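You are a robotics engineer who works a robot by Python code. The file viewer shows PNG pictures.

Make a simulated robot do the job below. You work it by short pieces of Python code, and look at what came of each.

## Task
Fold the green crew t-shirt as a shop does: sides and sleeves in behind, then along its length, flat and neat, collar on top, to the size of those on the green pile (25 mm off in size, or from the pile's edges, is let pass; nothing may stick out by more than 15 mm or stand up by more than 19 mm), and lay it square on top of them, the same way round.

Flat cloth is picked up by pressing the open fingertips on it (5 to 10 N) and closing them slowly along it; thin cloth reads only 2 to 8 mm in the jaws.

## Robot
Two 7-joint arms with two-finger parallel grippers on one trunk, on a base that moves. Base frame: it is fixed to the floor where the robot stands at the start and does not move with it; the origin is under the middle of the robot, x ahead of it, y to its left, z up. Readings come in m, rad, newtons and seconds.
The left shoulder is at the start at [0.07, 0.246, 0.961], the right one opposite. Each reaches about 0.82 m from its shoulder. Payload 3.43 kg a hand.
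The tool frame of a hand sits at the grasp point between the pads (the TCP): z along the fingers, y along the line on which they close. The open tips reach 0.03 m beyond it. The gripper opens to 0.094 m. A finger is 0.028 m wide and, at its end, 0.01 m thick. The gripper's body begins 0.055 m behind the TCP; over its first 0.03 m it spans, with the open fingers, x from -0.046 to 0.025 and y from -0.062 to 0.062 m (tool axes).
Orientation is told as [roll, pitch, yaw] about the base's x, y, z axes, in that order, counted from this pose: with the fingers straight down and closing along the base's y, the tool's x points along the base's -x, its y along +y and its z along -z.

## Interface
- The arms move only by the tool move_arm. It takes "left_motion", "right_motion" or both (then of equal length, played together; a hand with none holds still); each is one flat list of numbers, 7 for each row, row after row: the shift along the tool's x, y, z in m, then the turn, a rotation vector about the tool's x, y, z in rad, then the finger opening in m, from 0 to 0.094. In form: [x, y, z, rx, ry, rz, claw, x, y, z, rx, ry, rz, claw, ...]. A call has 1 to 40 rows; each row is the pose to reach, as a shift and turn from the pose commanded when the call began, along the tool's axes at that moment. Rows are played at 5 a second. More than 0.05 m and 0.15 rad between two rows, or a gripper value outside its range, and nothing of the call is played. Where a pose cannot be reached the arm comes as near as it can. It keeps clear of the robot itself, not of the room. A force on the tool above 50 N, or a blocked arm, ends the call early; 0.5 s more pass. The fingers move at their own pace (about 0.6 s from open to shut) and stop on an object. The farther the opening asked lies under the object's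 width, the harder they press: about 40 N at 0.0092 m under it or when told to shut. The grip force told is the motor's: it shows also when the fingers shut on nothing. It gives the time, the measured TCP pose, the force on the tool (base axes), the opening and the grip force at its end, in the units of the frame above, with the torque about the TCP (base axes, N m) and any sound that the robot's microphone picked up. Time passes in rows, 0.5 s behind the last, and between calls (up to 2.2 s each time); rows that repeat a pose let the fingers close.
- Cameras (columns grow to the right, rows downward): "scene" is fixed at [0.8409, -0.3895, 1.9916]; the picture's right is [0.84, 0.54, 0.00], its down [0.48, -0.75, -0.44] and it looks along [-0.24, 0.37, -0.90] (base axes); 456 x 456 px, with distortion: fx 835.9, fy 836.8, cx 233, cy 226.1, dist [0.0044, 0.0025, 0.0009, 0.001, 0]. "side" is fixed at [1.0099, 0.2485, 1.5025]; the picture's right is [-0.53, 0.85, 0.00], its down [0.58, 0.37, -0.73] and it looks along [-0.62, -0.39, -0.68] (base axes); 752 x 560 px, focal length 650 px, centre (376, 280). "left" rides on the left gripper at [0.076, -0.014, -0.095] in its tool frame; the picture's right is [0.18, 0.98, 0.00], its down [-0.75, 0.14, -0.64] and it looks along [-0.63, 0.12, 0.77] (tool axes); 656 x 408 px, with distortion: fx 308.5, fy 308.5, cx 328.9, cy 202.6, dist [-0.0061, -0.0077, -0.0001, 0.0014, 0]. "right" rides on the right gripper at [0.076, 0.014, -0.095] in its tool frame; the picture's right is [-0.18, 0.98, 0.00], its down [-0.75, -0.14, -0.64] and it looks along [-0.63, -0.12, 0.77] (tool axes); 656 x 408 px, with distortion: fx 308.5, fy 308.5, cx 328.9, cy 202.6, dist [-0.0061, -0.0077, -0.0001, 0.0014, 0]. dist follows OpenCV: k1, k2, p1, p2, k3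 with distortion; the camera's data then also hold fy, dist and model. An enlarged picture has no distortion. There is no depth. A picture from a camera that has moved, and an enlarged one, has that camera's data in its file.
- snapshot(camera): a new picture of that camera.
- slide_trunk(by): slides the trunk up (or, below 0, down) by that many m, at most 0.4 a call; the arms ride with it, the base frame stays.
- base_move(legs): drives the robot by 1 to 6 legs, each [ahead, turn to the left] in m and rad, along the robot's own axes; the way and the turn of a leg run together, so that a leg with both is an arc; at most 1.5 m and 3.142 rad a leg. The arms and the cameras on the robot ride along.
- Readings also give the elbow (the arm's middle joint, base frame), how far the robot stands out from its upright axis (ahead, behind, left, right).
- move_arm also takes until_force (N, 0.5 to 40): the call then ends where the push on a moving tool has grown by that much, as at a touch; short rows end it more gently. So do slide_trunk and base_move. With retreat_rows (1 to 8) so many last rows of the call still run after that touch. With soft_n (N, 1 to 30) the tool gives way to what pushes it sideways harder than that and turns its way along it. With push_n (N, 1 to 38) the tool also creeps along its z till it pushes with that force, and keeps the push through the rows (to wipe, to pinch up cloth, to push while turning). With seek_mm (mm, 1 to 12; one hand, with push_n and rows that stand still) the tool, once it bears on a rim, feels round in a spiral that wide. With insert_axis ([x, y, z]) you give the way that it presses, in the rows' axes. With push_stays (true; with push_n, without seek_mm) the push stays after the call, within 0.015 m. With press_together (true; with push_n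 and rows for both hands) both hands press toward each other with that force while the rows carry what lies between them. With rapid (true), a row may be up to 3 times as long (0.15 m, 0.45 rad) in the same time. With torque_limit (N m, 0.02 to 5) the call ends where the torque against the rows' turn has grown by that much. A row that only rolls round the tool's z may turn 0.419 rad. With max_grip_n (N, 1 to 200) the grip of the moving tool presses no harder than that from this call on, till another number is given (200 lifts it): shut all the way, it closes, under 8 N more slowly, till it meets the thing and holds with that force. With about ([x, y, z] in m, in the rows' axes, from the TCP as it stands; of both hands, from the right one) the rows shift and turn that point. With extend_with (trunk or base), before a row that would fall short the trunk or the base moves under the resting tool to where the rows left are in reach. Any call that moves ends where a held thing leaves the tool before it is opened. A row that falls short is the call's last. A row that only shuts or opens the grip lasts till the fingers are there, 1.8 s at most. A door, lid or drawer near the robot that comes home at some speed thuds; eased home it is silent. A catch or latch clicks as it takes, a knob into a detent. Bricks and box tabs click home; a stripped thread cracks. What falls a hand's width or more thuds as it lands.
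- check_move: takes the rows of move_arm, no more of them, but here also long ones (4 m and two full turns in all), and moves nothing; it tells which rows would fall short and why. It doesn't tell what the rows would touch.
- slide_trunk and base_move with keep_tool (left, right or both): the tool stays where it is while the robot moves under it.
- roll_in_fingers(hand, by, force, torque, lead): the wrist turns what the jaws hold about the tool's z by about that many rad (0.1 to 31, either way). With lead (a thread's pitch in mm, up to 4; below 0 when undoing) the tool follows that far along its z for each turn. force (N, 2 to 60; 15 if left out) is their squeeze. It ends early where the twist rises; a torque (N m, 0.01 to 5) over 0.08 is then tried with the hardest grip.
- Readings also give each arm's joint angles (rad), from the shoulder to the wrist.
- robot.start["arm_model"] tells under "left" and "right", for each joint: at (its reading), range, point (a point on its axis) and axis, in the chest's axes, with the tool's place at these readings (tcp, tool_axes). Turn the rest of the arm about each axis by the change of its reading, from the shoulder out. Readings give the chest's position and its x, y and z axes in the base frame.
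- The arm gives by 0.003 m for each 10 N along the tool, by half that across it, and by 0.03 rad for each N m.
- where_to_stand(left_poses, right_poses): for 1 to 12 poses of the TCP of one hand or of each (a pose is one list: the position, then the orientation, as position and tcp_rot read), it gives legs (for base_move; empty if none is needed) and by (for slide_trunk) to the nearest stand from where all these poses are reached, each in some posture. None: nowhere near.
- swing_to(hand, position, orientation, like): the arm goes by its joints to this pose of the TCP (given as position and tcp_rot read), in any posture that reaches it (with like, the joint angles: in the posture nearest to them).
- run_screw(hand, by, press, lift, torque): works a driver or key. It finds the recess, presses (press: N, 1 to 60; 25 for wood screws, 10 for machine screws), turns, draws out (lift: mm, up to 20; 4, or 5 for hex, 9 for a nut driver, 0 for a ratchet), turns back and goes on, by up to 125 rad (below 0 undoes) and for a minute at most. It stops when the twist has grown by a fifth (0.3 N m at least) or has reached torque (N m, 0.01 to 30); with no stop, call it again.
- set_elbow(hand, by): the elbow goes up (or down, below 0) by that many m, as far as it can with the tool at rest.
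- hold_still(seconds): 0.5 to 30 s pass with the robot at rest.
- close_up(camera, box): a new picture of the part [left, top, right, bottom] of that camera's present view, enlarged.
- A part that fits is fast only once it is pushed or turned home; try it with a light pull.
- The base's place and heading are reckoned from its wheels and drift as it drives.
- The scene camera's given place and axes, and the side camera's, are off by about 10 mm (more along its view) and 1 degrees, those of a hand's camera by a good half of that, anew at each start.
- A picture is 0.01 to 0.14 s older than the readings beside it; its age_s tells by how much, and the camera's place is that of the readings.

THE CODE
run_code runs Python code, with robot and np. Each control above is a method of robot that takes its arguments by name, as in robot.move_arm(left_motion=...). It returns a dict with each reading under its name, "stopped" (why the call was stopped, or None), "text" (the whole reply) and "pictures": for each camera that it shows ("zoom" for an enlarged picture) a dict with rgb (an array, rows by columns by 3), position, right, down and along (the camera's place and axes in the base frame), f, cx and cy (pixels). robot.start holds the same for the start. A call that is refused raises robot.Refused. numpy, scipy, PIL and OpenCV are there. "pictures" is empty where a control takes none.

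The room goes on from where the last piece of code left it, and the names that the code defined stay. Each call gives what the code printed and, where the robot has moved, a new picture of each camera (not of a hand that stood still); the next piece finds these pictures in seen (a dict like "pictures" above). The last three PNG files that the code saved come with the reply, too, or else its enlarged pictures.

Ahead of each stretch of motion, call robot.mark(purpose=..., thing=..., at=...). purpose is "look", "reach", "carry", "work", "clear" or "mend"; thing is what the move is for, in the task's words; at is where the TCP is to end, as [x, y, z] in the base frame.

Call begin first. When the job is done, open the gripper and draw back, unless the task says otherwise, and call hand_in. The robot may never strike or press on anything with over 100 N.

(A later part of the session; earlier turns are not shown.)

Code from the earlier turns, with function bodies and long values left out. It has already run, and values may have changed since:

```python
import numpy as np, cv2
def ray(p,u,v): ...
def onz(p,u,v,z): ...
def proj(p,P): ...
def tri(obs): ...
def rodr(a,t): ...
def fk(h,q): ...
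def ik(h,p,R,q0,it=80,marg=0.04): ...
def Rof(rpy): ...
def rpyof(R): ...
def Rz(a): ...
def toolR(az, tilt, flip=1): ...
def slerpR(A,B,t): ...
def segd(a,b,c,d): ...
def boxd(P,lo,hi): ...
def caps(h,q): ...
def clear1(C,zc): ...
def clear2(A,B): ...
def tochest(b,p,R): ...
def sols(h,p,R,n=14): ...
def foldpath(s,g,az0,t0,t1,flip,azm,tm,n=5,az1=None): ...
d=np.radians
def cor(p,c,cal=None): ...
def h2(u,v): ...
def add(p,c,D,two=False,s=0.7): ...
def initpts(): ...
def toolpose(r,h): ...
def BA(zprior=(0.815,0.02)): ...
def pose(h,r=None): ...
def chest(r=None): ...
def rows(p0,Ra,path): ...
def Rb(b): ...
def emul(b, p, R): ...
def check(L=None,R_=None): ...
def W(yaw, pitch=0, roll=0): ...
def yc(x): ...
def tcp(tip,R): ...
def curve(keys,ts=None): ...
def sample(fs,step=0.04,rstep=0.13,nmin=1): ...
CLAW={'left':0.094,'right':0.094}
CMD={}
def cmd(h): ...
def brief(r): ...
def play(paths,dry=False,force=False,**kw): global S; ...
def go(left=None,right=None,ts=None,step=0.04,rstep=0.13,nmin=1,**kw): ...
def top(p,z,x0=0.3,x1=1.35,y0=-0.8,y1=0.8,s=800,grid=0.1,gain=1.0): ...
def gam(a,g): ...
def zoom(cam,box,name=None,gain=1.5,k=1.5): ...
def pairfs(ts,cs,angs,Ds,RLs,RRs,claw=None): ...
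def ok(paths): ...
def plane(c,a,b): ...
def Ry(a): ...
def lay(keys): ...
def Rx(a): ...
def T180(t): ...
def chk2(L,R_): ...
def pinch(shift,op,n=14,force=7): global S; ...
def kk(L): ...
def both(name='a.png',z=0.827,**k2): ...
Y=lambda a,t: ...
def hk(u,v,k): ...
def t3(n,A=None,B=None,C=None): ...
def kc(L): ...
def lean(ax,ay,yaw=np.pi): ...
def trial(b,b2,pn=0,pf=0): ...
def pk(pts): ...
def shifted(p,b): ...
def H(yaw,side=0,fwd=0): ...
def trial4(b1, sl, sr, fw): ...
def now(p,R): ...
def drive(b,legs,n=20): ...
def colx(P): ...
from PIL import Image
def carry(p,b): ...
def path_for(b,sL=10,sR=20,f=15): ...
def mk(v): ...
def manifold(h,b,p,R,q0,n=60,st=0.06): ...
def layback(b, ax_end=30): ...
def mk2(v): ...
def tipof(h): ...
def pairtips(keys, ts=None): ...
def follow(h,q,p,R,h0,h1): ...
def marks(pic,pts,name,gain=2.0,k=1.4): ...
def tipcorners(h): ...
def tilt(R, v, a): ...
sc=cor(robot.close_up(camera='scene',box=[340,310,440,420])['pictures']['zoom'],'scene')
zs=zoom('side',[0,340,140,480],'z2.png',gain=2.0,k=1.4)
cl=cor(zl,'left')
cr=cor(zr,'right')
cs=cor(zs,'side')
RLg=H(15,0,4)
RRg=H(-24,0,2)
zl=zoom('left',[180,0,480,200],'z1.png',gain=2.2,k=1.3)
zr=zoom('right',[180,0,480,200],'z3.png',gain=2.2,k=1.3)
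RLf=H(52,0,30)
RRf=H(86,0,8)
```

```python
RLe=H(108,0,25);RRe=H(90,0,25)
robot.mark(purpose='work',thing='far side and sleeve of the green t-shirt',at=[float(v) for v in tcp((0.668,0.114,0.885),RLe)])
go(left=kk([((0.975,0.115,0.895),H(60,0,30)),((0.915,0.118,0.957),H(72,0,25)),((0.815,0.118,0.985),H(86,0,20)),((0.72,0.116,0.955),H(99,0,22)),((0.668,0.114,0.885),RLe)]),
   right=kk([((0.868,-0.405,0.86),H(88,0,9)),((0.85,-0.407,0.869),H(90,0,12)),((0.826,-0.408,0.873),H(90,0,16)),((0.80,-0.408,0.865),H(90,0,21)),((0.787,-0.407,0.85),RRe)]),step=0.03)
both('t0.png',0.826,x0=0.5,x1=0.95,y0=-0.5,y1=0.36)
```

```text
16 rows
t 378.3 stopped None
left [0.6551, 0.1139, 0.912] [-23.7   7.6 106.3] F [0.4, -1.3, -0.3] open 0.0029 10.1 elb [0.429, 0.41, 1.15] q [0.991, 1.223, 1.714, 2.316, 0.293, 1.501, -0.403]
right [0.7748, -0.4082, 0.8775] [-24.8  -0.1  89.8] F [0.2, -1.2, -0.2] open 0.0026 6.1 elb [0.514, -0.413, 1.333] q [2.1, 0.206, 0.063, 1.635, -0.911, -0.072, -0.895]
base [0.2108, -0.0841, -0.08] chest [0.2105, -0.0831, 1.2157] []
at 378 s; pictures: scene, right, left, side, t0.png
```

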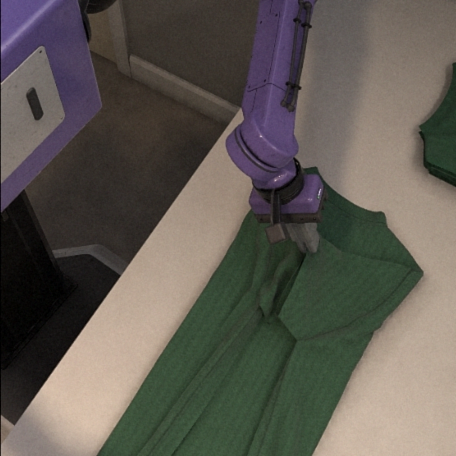

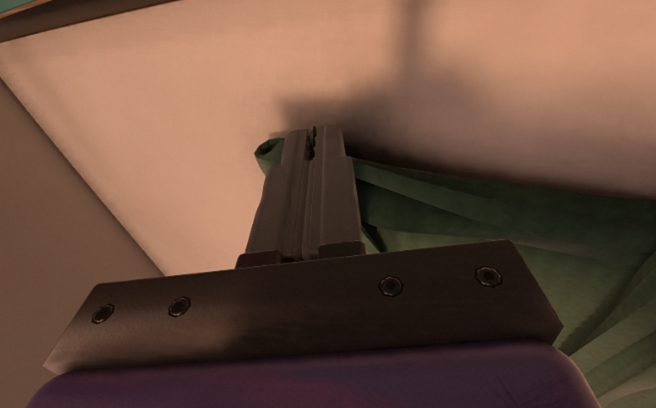

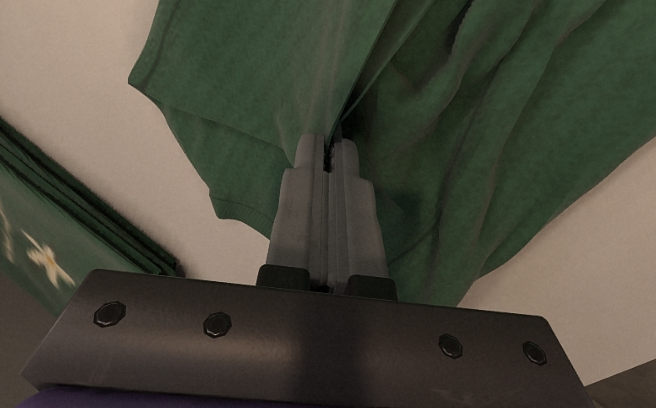

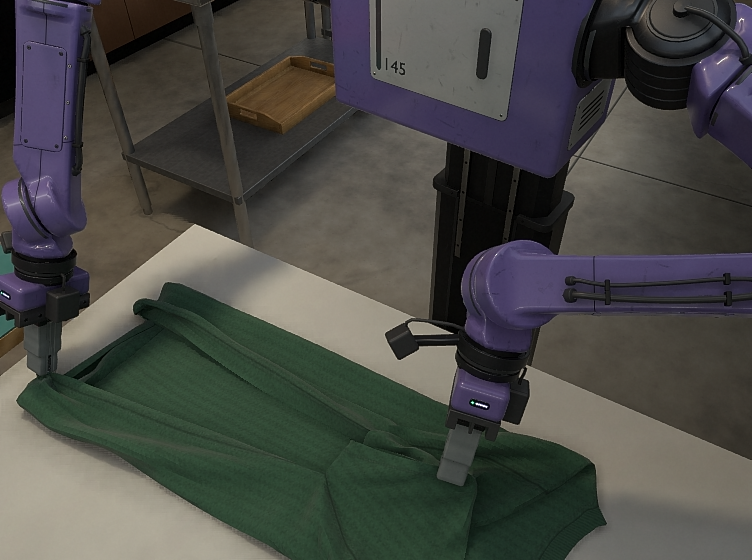

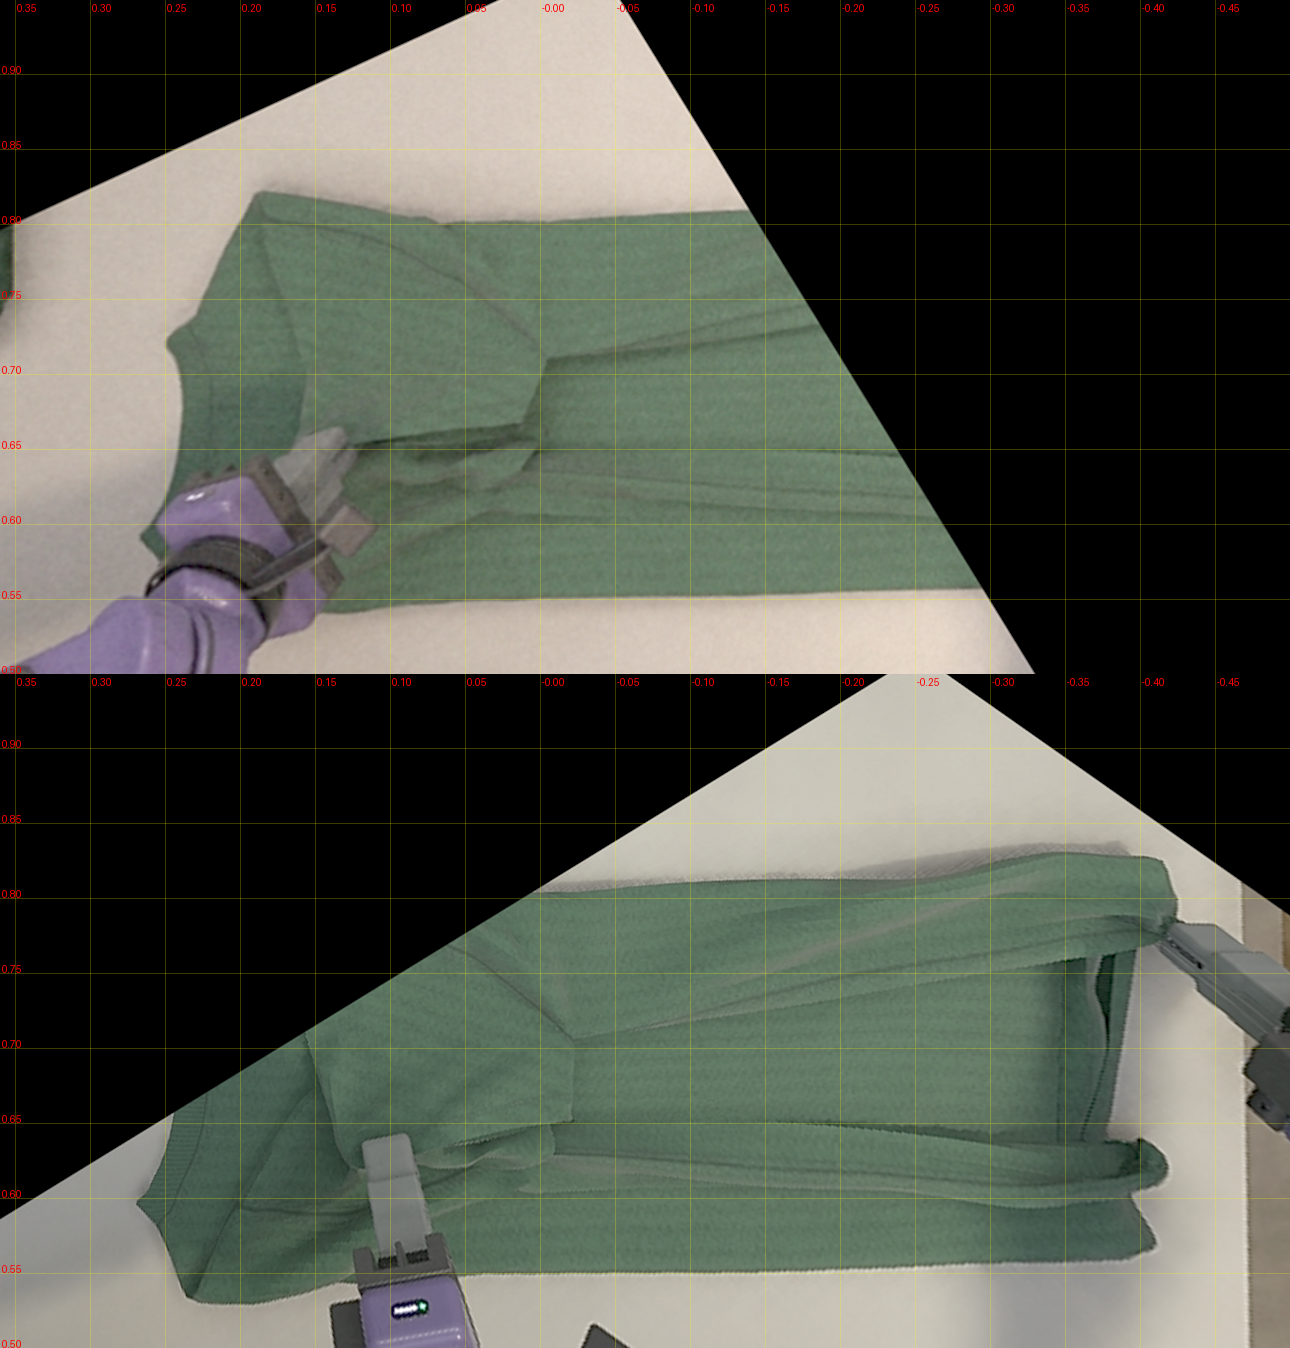

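```python
RLe=H(106,0,25)
robot.mark(purpose='work',thing='far side and sleeve of the green t-shirt',at=[float(v) for v in tcp((0.675,0.084,0.875),RLe)])
go(left=kk([((0.73,0.10,0.94),H(101,0,22)),((0.81,0.09,0.962),H(94,0,20)),((0.865,0.088,0.945),H(90,0,20)),((0.805,0.086,0.958),H(95,0,20)),((0.725,0.085,0.932),H(101,0,22)),((0.678,0.084,0.875),RLe)]),
   right=kk([((0.80,-0.405,0.863),H(90,0,23)),((0.825,-0.403,0.87),H(90,0,20)),((0.848,-0.402,0.865),H(90,0,18)),((0.825,-0.402,0.87),H(90,0,20)),((0.80,-0.402,0.863),H(90,0,23)),((0.79,-0.402,0.848),RRe)]),step=0.032)
both('t0.png',0.826,x0=0.5,x1=0.95,y0=-0.5,y1=0.36)
```

```text
16 rows
t 382.2 stopped None
left [0.6651, 0.0832, 0.902] [-24.2   6.8 104.6] F [0.5, -0.6, 0.0] open 0.0029 10.3 elb [0.455, 0.388, 1.13] q [0.986, 1.091, 1.709, 2.248, 0.23, 1.571, -0.421]
right [0.7779, -0.4034, 0.8753] [-24.7   0.2  89.9] F [0.4, -1.6, -0.9] open 0.0026 6.6 elb [0.516, -0.409, 1.33] q [2.089, 0.194, 0.072, 1.621, -0.911, -0.082, -0.88]
base [0.2108, -0.0841, -0.08] chest [0.2105, -0.0831, 1.2148] []
at 382 s; pictures: scene, right, left, side, t0.png
```

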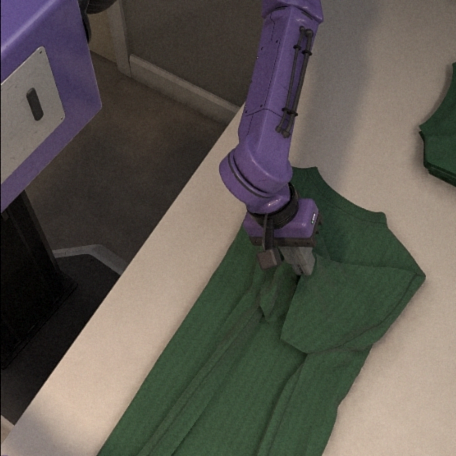

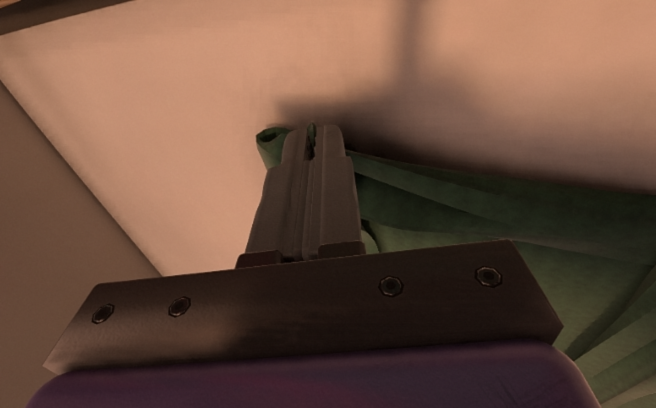

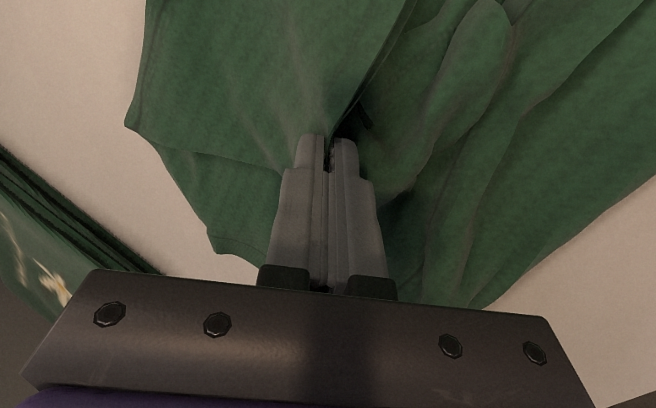

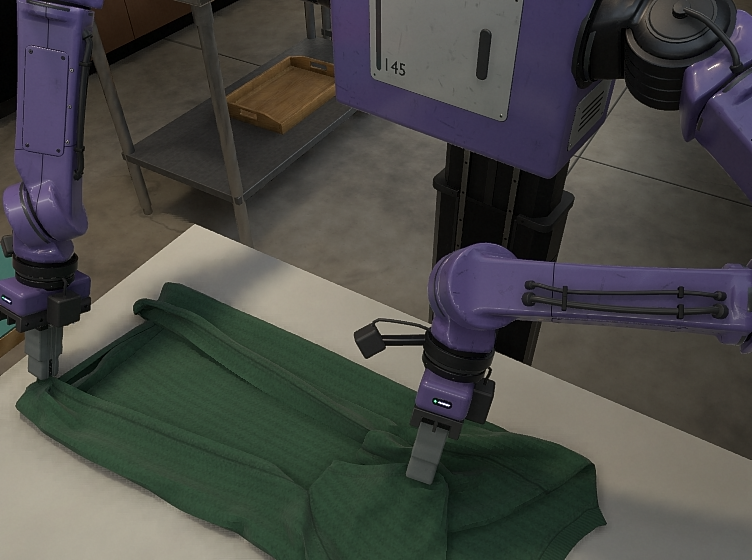

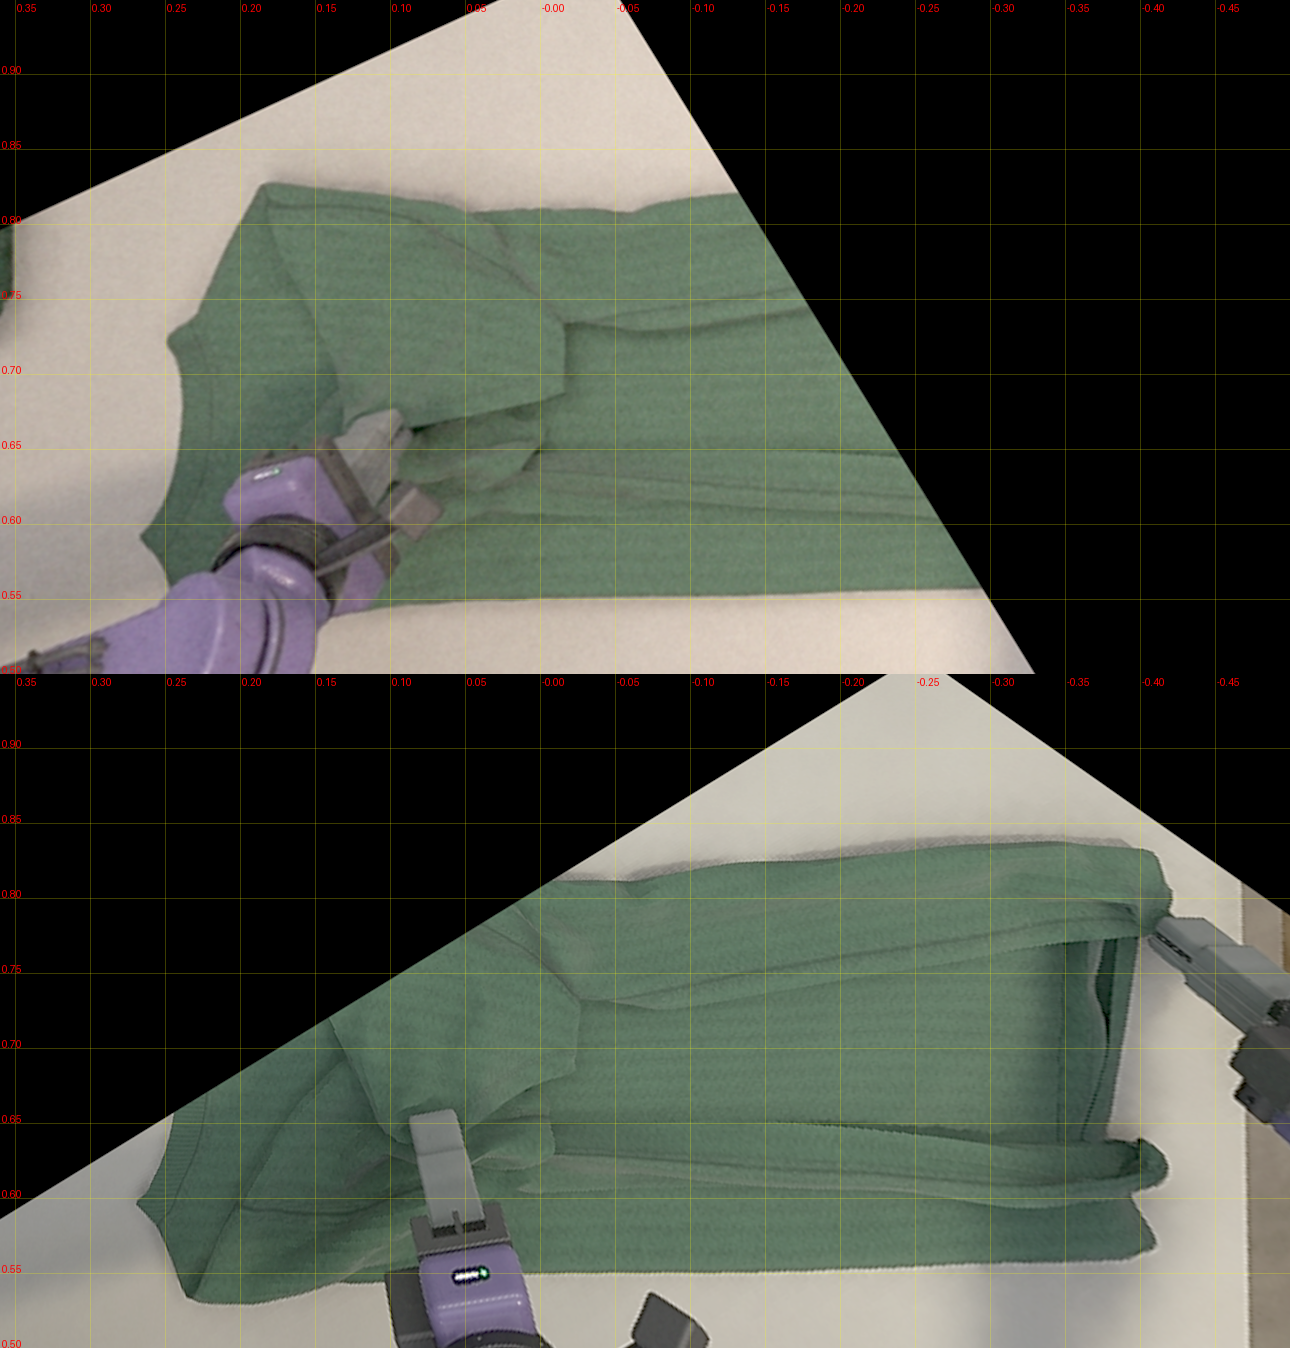

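```python
RLe=H(108,0,25)
robot.mark(purpose='work',thing='far sleeve of the green t-shirt',at=[float(v) for v in tcp((0.642,0.082,0.85),RLe)])
go(left=kk([((0.657,0.083,0.866),H(107,0,25)),((0.642,0.082,0.85),RLe)]),right=kk([((0.784,-0.403,0.842),RRe),((0.779,-0.404,0.833),RRe)]),step=0.012)
both('t0.png',0.826,x0=0.5,x1=0.95,y0=-0.5,y1=0.36)
```

```text
5 rows
t 383.9 stopped None
left [0.6289, 0.0817, 0.8774] [-24.    7.4 106.5] F [0.3, -1.0, -0.1] open 0.0029 9.4 elb [0.445, 0.392, 1.123] q [0.925, 1.11, 1.641, 2.314, 0.11, 1.564, -0.295]
right [0.7665, -0.4048, 0.8608] [-24.7   0.2  90. ] F [1.4, -1.3, -0.2] open 0.0029 6.4 elb [0.522, -0.396, 1.326] q [2.068, 0.141, 0.017, 1.644, -0.915, 0.005, -0.873]
base [0.2108, -0.0841, -0.08] chest [0.2104, -0.0829, 1.2148] []
at 384 s; pictures: scene, right, left, side, t0.png
```

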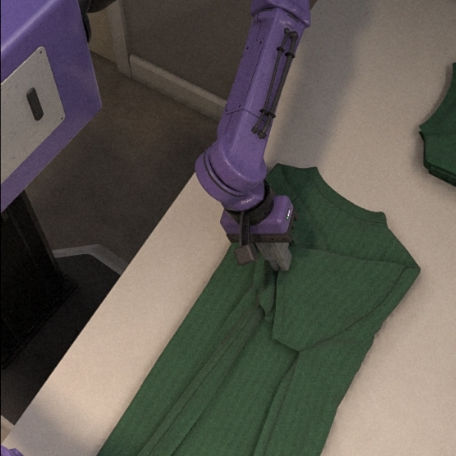

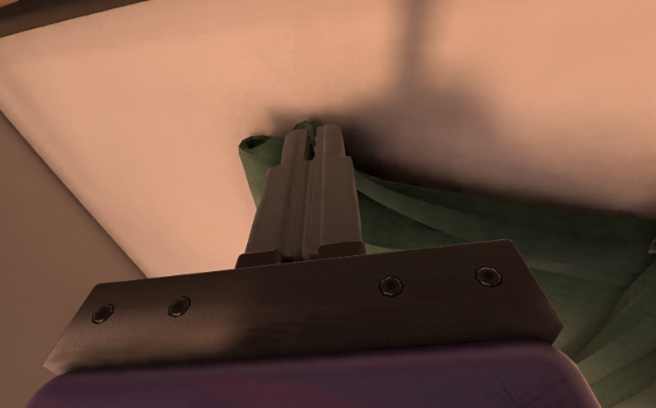

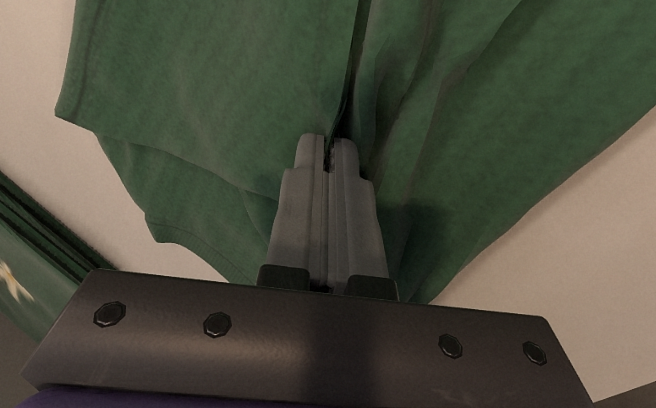

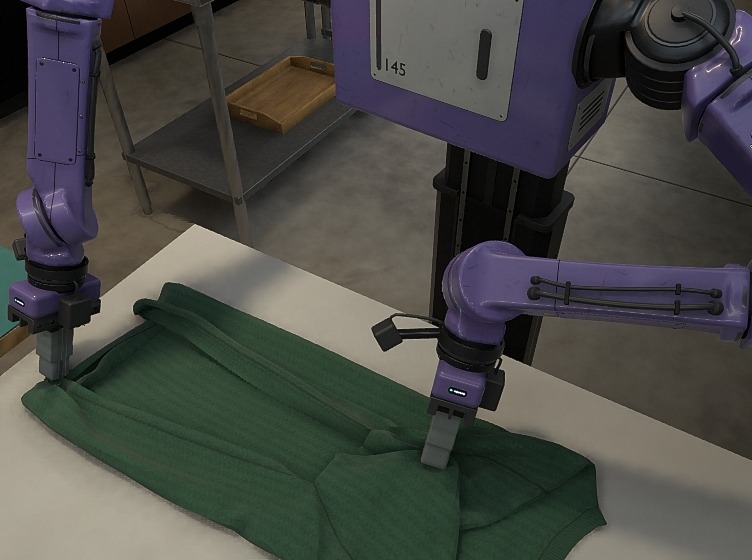

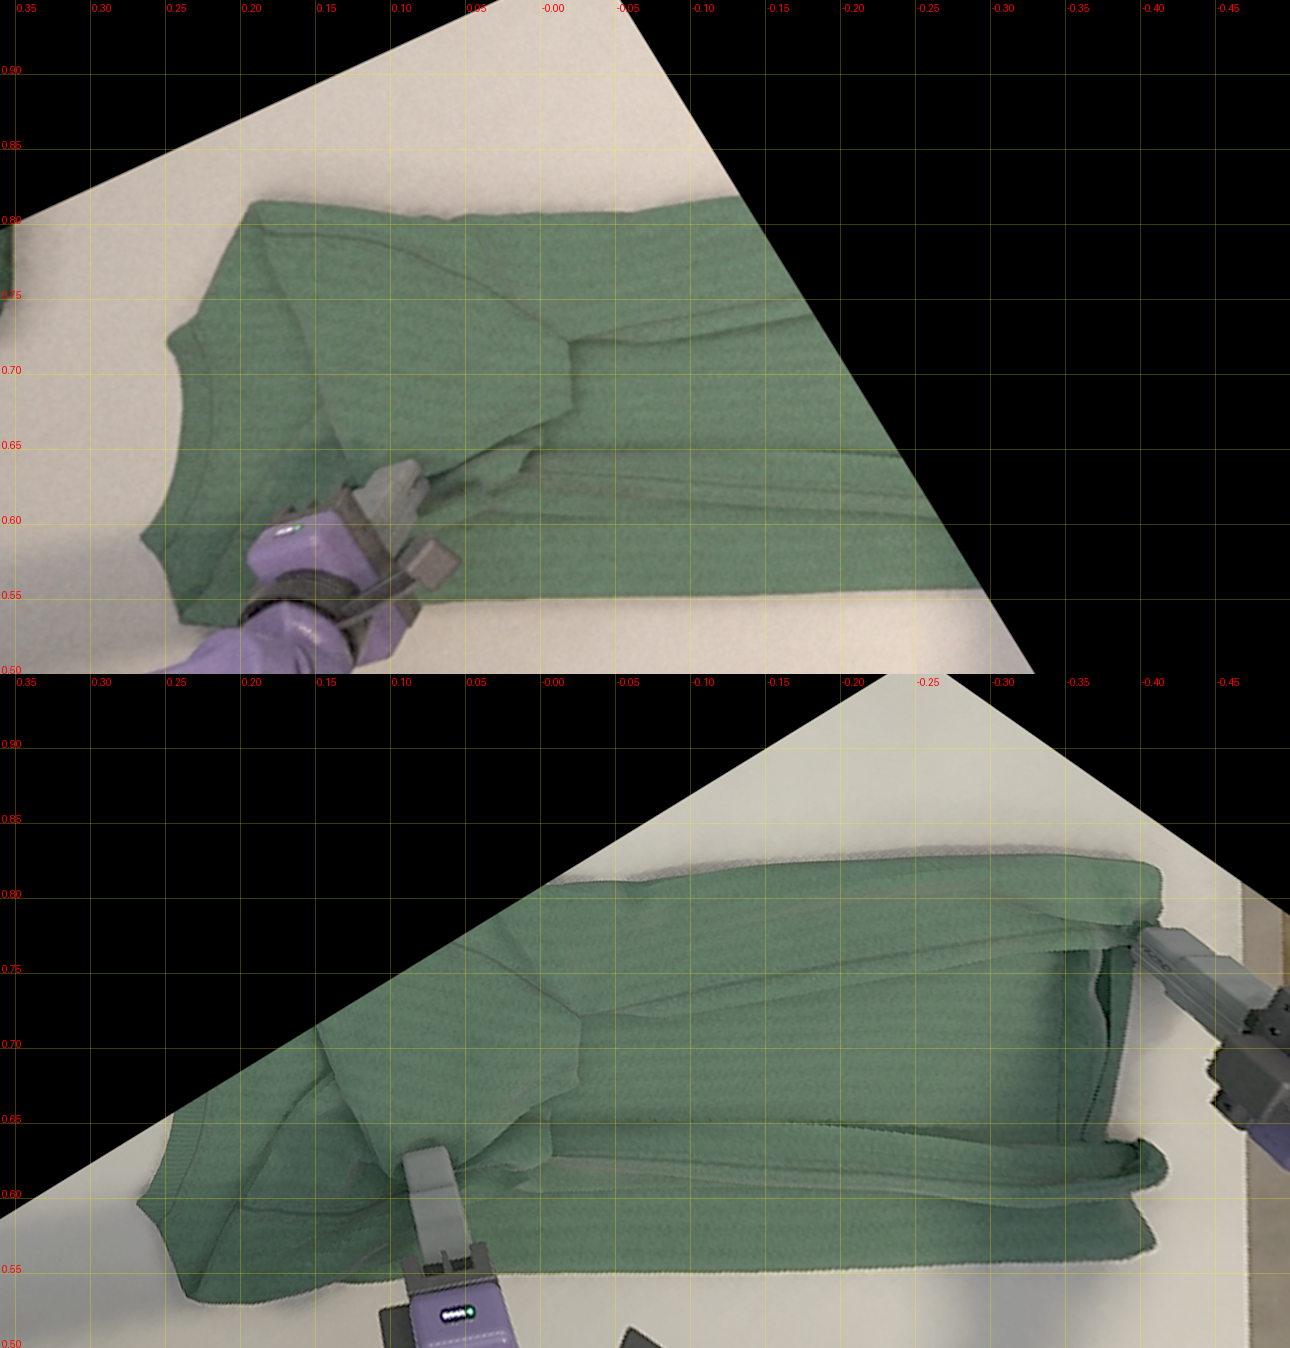

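```python
robot.mark(purpose='clear',thing='far flap of the green t-shirt',at=[float(v) for v in tcp((0.60,0.05,0.91),RLe)])
go(left=kc([((0.634,0.076,0.847),RLe,0),((0.628,0.073,0.848),RLe,0.018),((0.616,0.069,0.856),RLe,0.026),((0.605,0.06,0.882),H(112,0,20),0.03),((0.61,0.02,0.915),H(120,0,10),0.04)]),
   right=kc([((0.778,-0.404,0.833),RRe,0),((0.773,-0.404,0.835),RRe,0.018),((0.763,-0.404,0.844),RRe,0.026),((0.755,-0.402,0.87),H(95,0,20),0.03),((0.76,-0.39,0.905),H(105,0,12),0.04)]),step=0.016)
both('t0.png',0.826,x0=0.5,x1=0.95,y0=-0.5,y1=0.36)
```

```text
9 rows
t 386.7 stopped None
left [0.6048, 0.0199, 0.9449] [ -8.5   5.  119.6] F [-0.8, -0.5, -0.9] open 0.04 0.1 elb [0.499, 0.348, 1.121] q [1.068, 0.888, 1.784, 2.285, 0.403, 1.963, -0.267]
right [0.7542, -0.3914, 0.9349] [-11.8   2.9 104.5] F [0.8, -1.1, -0.6] open 0.04 0.0 elb [0.48, -0.471, 1.348] q [2.201, 0.454, 0.332, 1.653, -0.801, -0.667, -1.127]
base [0.2108, -0.0841, -0.08] chest [0.2102, -0.0829, 1.2147] []
at 387 s; pictures: scene, right, left, side, t0.png
```

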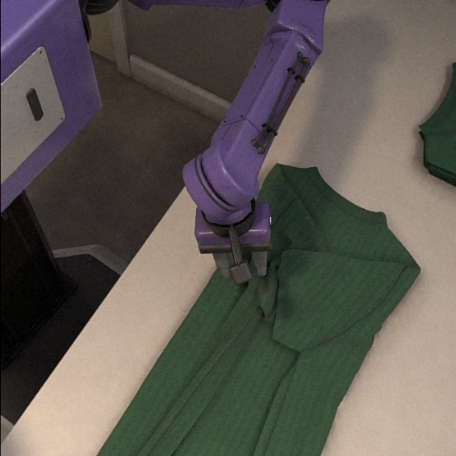

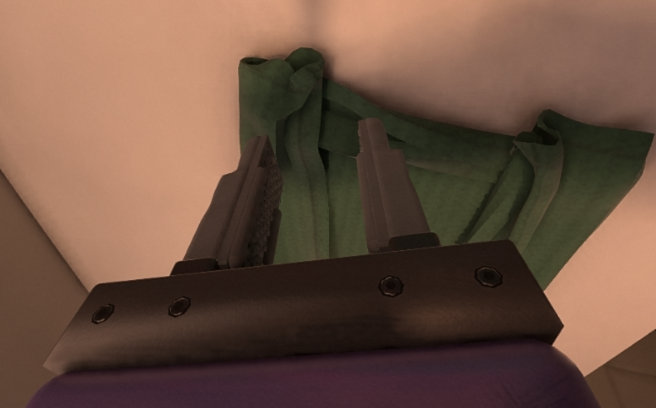

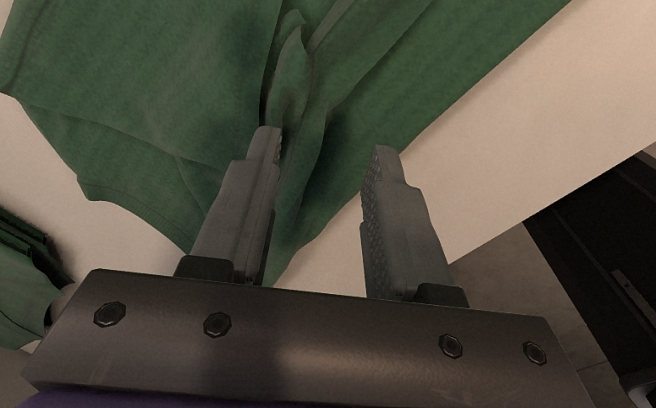

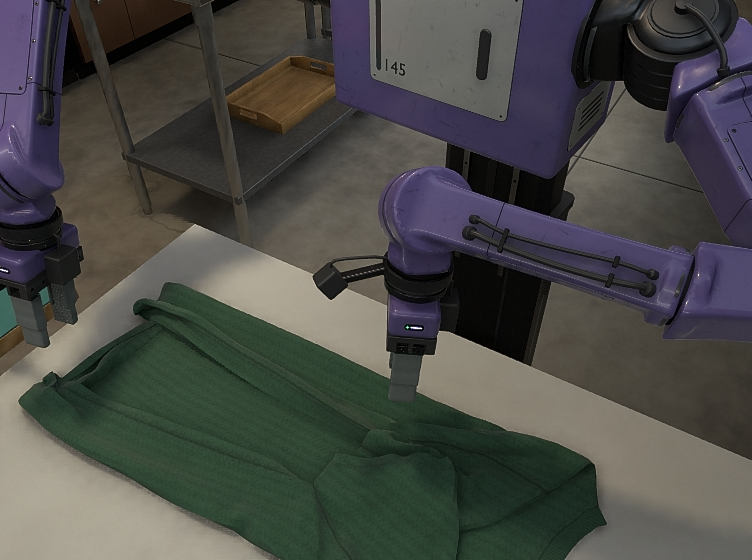

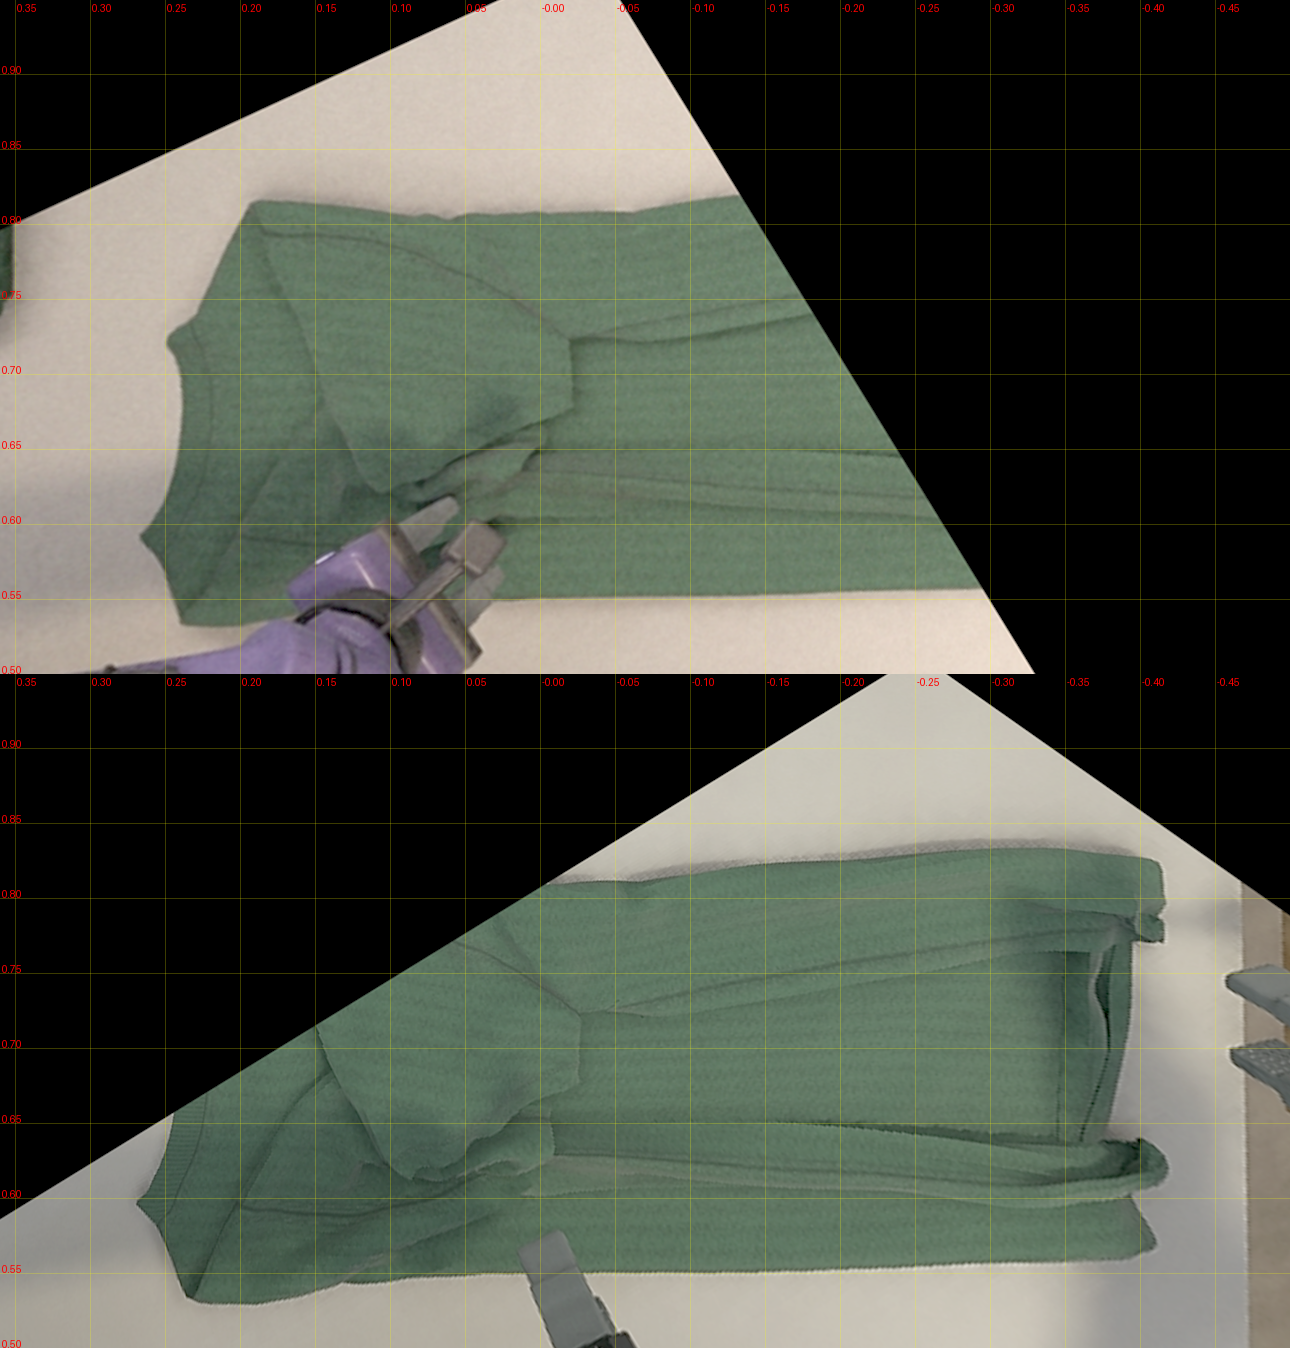

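```python
def st(h,x=0.21,y=-0.083,z=1.215): return (x,y,h,z)
for hd in(-0.3,-0.38):
  for yl,yr in((180,180),(170,165),(180,0)):
    b=st(hd)
    L=[(b,(0.6,-0.3,0.92),H(150)),(b,(0.588,-0.393,0.822),H(yl)),(b,(0.588,-0.35,0.97),H(yl,-10)),(b,(0.58,-0.2,1.09),H(yl,-15)),(b,(0.575,-0.09,1.11),H(yl,-15))]
    R_=[(b,(0.79,-0.39,0.92),H(140 if yr>90 else 50)),(b,(0.795,-0.403,0.822),H(yr)),(b,(0.795,-0.36,0.97),H(yr,10,10)),(b,(0.787,-0.2,1.09),H(yr,15,20)),(b,(0.783,-0.09,1.11),H(yr,15,25))]
    print(hd,yl,yr,chk2(L,R_)[:330])
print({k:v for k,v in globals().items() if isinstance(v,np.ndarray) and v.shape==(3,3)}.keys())
```

```text
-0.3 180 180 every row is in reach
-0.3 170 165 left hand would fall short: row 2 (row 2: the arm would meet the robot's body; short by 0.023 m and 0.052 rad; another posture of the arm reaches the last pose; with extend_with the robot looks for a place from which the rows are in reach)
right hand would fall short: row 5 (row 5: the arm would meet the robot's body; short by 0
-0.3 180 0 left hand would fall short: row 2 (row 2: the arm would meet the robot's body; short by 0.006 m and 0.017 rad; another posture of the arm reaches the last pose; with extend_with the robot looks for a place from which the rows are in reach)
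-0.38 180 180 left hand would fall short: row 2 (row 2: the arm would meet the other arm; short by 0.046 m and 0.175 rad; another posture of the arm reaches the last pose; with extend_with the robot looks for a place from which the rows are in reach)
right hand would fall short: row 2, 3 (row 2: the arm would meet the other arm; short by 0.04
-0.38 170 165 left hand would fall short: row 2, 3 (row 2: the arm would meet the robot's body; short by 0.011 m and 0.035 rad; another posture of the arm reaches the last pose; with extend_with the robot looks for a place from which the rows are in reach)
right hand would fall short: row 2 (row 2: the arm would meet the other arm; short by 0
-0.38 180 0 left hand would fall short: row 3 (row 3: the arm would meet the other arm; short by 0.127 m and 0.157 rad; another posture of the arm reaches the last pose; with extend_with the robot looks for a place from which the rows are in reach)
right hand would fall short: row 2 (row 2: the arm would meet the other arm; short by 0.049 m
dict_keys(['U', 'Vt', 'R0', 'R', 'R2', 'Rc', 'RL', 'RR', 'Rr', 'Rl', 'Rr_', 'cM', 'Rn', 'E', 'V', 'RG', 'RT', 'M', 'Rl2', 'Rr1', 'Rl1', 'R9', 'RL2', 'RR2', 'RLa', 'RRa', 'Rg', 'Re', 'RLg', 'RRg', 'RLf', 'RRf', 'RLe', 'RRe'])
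at 387 s; pictures: scene, side
```

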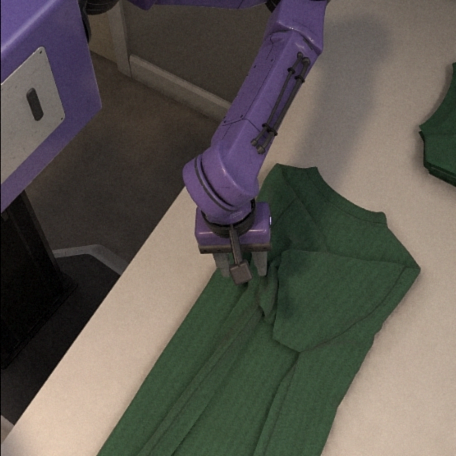

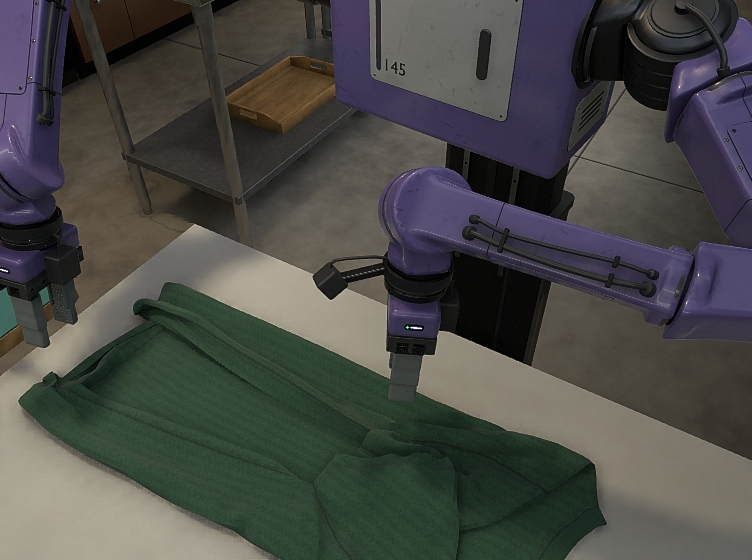

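```python
XN,XF=0.588,0.795
def lean(a,p): return H(180,a,p)
def trial(b,b2):
    L=[(b,(0.6,-0.25,0.90),H(160,0,0)),(b,(XN,-0.393,0.87),lean(0,0)),(b,(XN,-0.393,0.82),lean(0,0)),(b,(XN-0.005,-0.25,0.95),lean(0,0)),(b,(XN-0.012,-0.09,1.06),lean(3,-5)),(b2,(XN-0.012,-0.09,1.06),lean(3,-5)),(b2,(XN-0.016,0.05,0.99),lean(4,-3)),(b2,(0.57,0.22,0.85),lean(0,0)),(b2,(0.57,0.22,0.82),lean(0,0))]
    R_=[(b,(0.78,-0.40,0.90),H(150,0,0)),(b,(XF,-0.403,0.87),lean(0,0)),(b,(XF,-0.403,0.82),lean(0,0)),(b,(XF-0.005,-0.26,0.95),lean(0,2)),(b,(XF-0.012,-0.10,1.06),lean(3,6)),(b2,(XF-0.012,-0.10,1.06),lean(3,6)),(b2,(XF-0.016,0.04,0.99),lean(5,5)),(b2,(0.778,0.195,0.85),lean(0,0)),(b2,(0.778,0.195,0.82),lean(0,0))]
    return chk2(L,R_)
for x,y,a1,a2 in [(0.21,-0.083,-17,26),(0.26,-0.093,-17,26),(0.29,-0.098,-17,28),(0.29,-0.10,-21,32),(0.26,-0.095,-21,33)]:
    print(x,y,a1,a2,trial((x,y,d(a1),1.215),(x,y,d(a2),1.215))[:420])
```

```text
0.21 -0.083 -17 26 left hand would fall short: row 3 (row 3: the arm would meet the robot's body; short by 0.02 m and 0.0 rad; another posture of the arm reaches the last pose; with extend_with the robot looks for a place from which the rows are in reach)
right hand would fall short: row 5, 8, 9 (row 5: the arm would meet the robot's body; short by 0.012 m and 0.0 rad; the last pose is in reach with the trunk moved by -0.05 m; with ext
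0.26 -0.093 -17 26 every row is in reach
0.29 -0.098 -17 28 every row is in reach
0.29 -0.1 -21 32 every row is in reach
0.26 -0.095 -21 33 every row is in reach
at 387 s; pictures: scene, side
```

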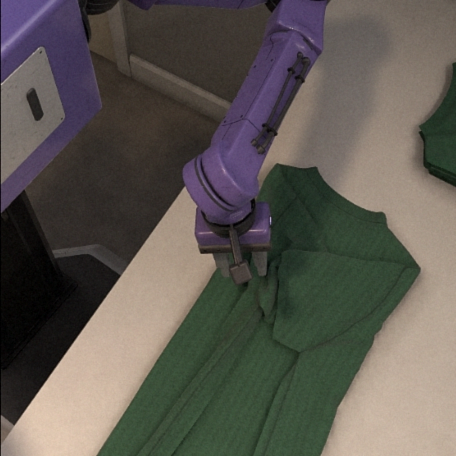

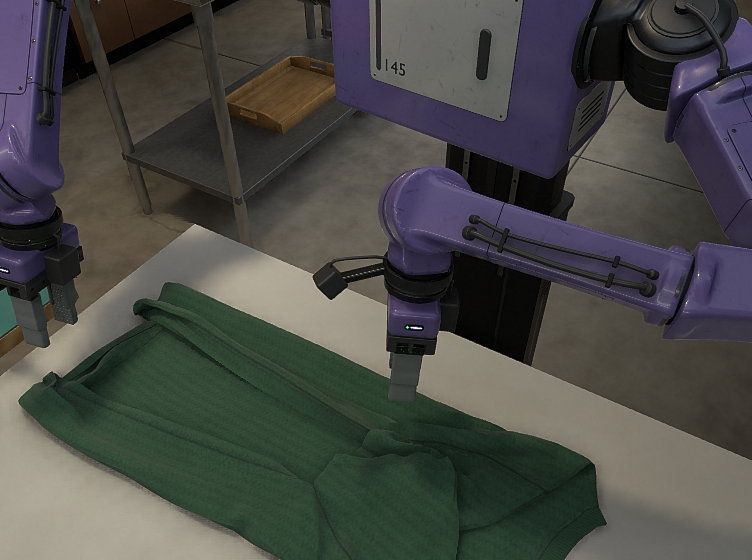

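```python
V=lean(0,0);OP=0.058
robot.mark(purpose='reach',thing='hem corners of the green t-shirt',at=[XN,-0.393,0.90])
S=robot.base_move(legs=[[0.052,-0.27]],keep_tool='right');CMD.clear();brief(S)
if not S['stopped']:
    go(left=kc([((0.61,-0.26,0.90),H(150,0,2),OP),((XN,-0.393,0.875),V,OP)]),right=kc([((0.785,-0.40,0.895),H(148,0,4),OP),((XF,-0.403,0.875),V,OP)]),ts=[0,0.55,1],step=0.035)
    P9={c:robot.snapshot(camera=c)['pictures'][c] for c in('left','right')}
    A=top(cor(P9['right'],'right'),0.829,x0=0.72,x1=0.88,y0=-0.5,y1=-0.25,s=3400,grid=0.02,gain=1.9);B=top(cor(P9['left'],'left'),0.829,x0=0.52,x1=0.68,y0=-0.5,y1=-0.25,s=3400,grid=0.02,gain=1.9)
    I=Image.new('RGB',(A.width,A.height*2));I.paste(A,(0,0));I.paste(B,(0,A.height));I.save('a.png')
```

```text
t 389.9 stopped None
left [0.6677, -0.1031, 0.9446] [ -8.4   4.9 103.7] F [0.1, -0.4, -1.0] open 0.04 0.0 elb [0.656, 0.241, 1.123] q [1.077, 0.887, 1.773, 2.285, 0.408, 1.958, -0.26]
right [0.7523, -0.3934, 0.9343] [-11.5   3.2 104.4] F [0.3, -0.8, -0.4] open 0.04 0.1 elb [0.471, -0.473, 1.34] q [2.107, 0.171, 0.524, 1.569, -0.752, -0.707, -1.127]
base [0.2585, -0.094, -0.358] chest [0.2604, -0.0939, 1.2148] []
12 rows
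t 393.0 stopped None
left [0.5873, -0.393, 0.9047] [-1.000e-01  1.000e-01  1.799e+02] F [-1.0, -1.1, 0.3] open 0.0592 0.1 elb [0.589, -0.059, 1.06] q [0.935, -0.25, 1.895, 1.204, 0.058, 2.159, 0.887]
right [0.7946, -0.403, 0.9047] [ 0.0e+00  1.0e-01 -1.8e+02] F [-0.4, -0.5, 0.7] open 0.0571 0.1 elb [0.5, -0.477, 1.239] q [1.721, 0.176, 0.862, 1.051, -0.7, -1.272, -2.456]
base [0.2585, -0.094, -0.358] chest [0.26, -0.0941, 1.2147] []
at 393 s; pictures: scene, right, left, side, a.png
```

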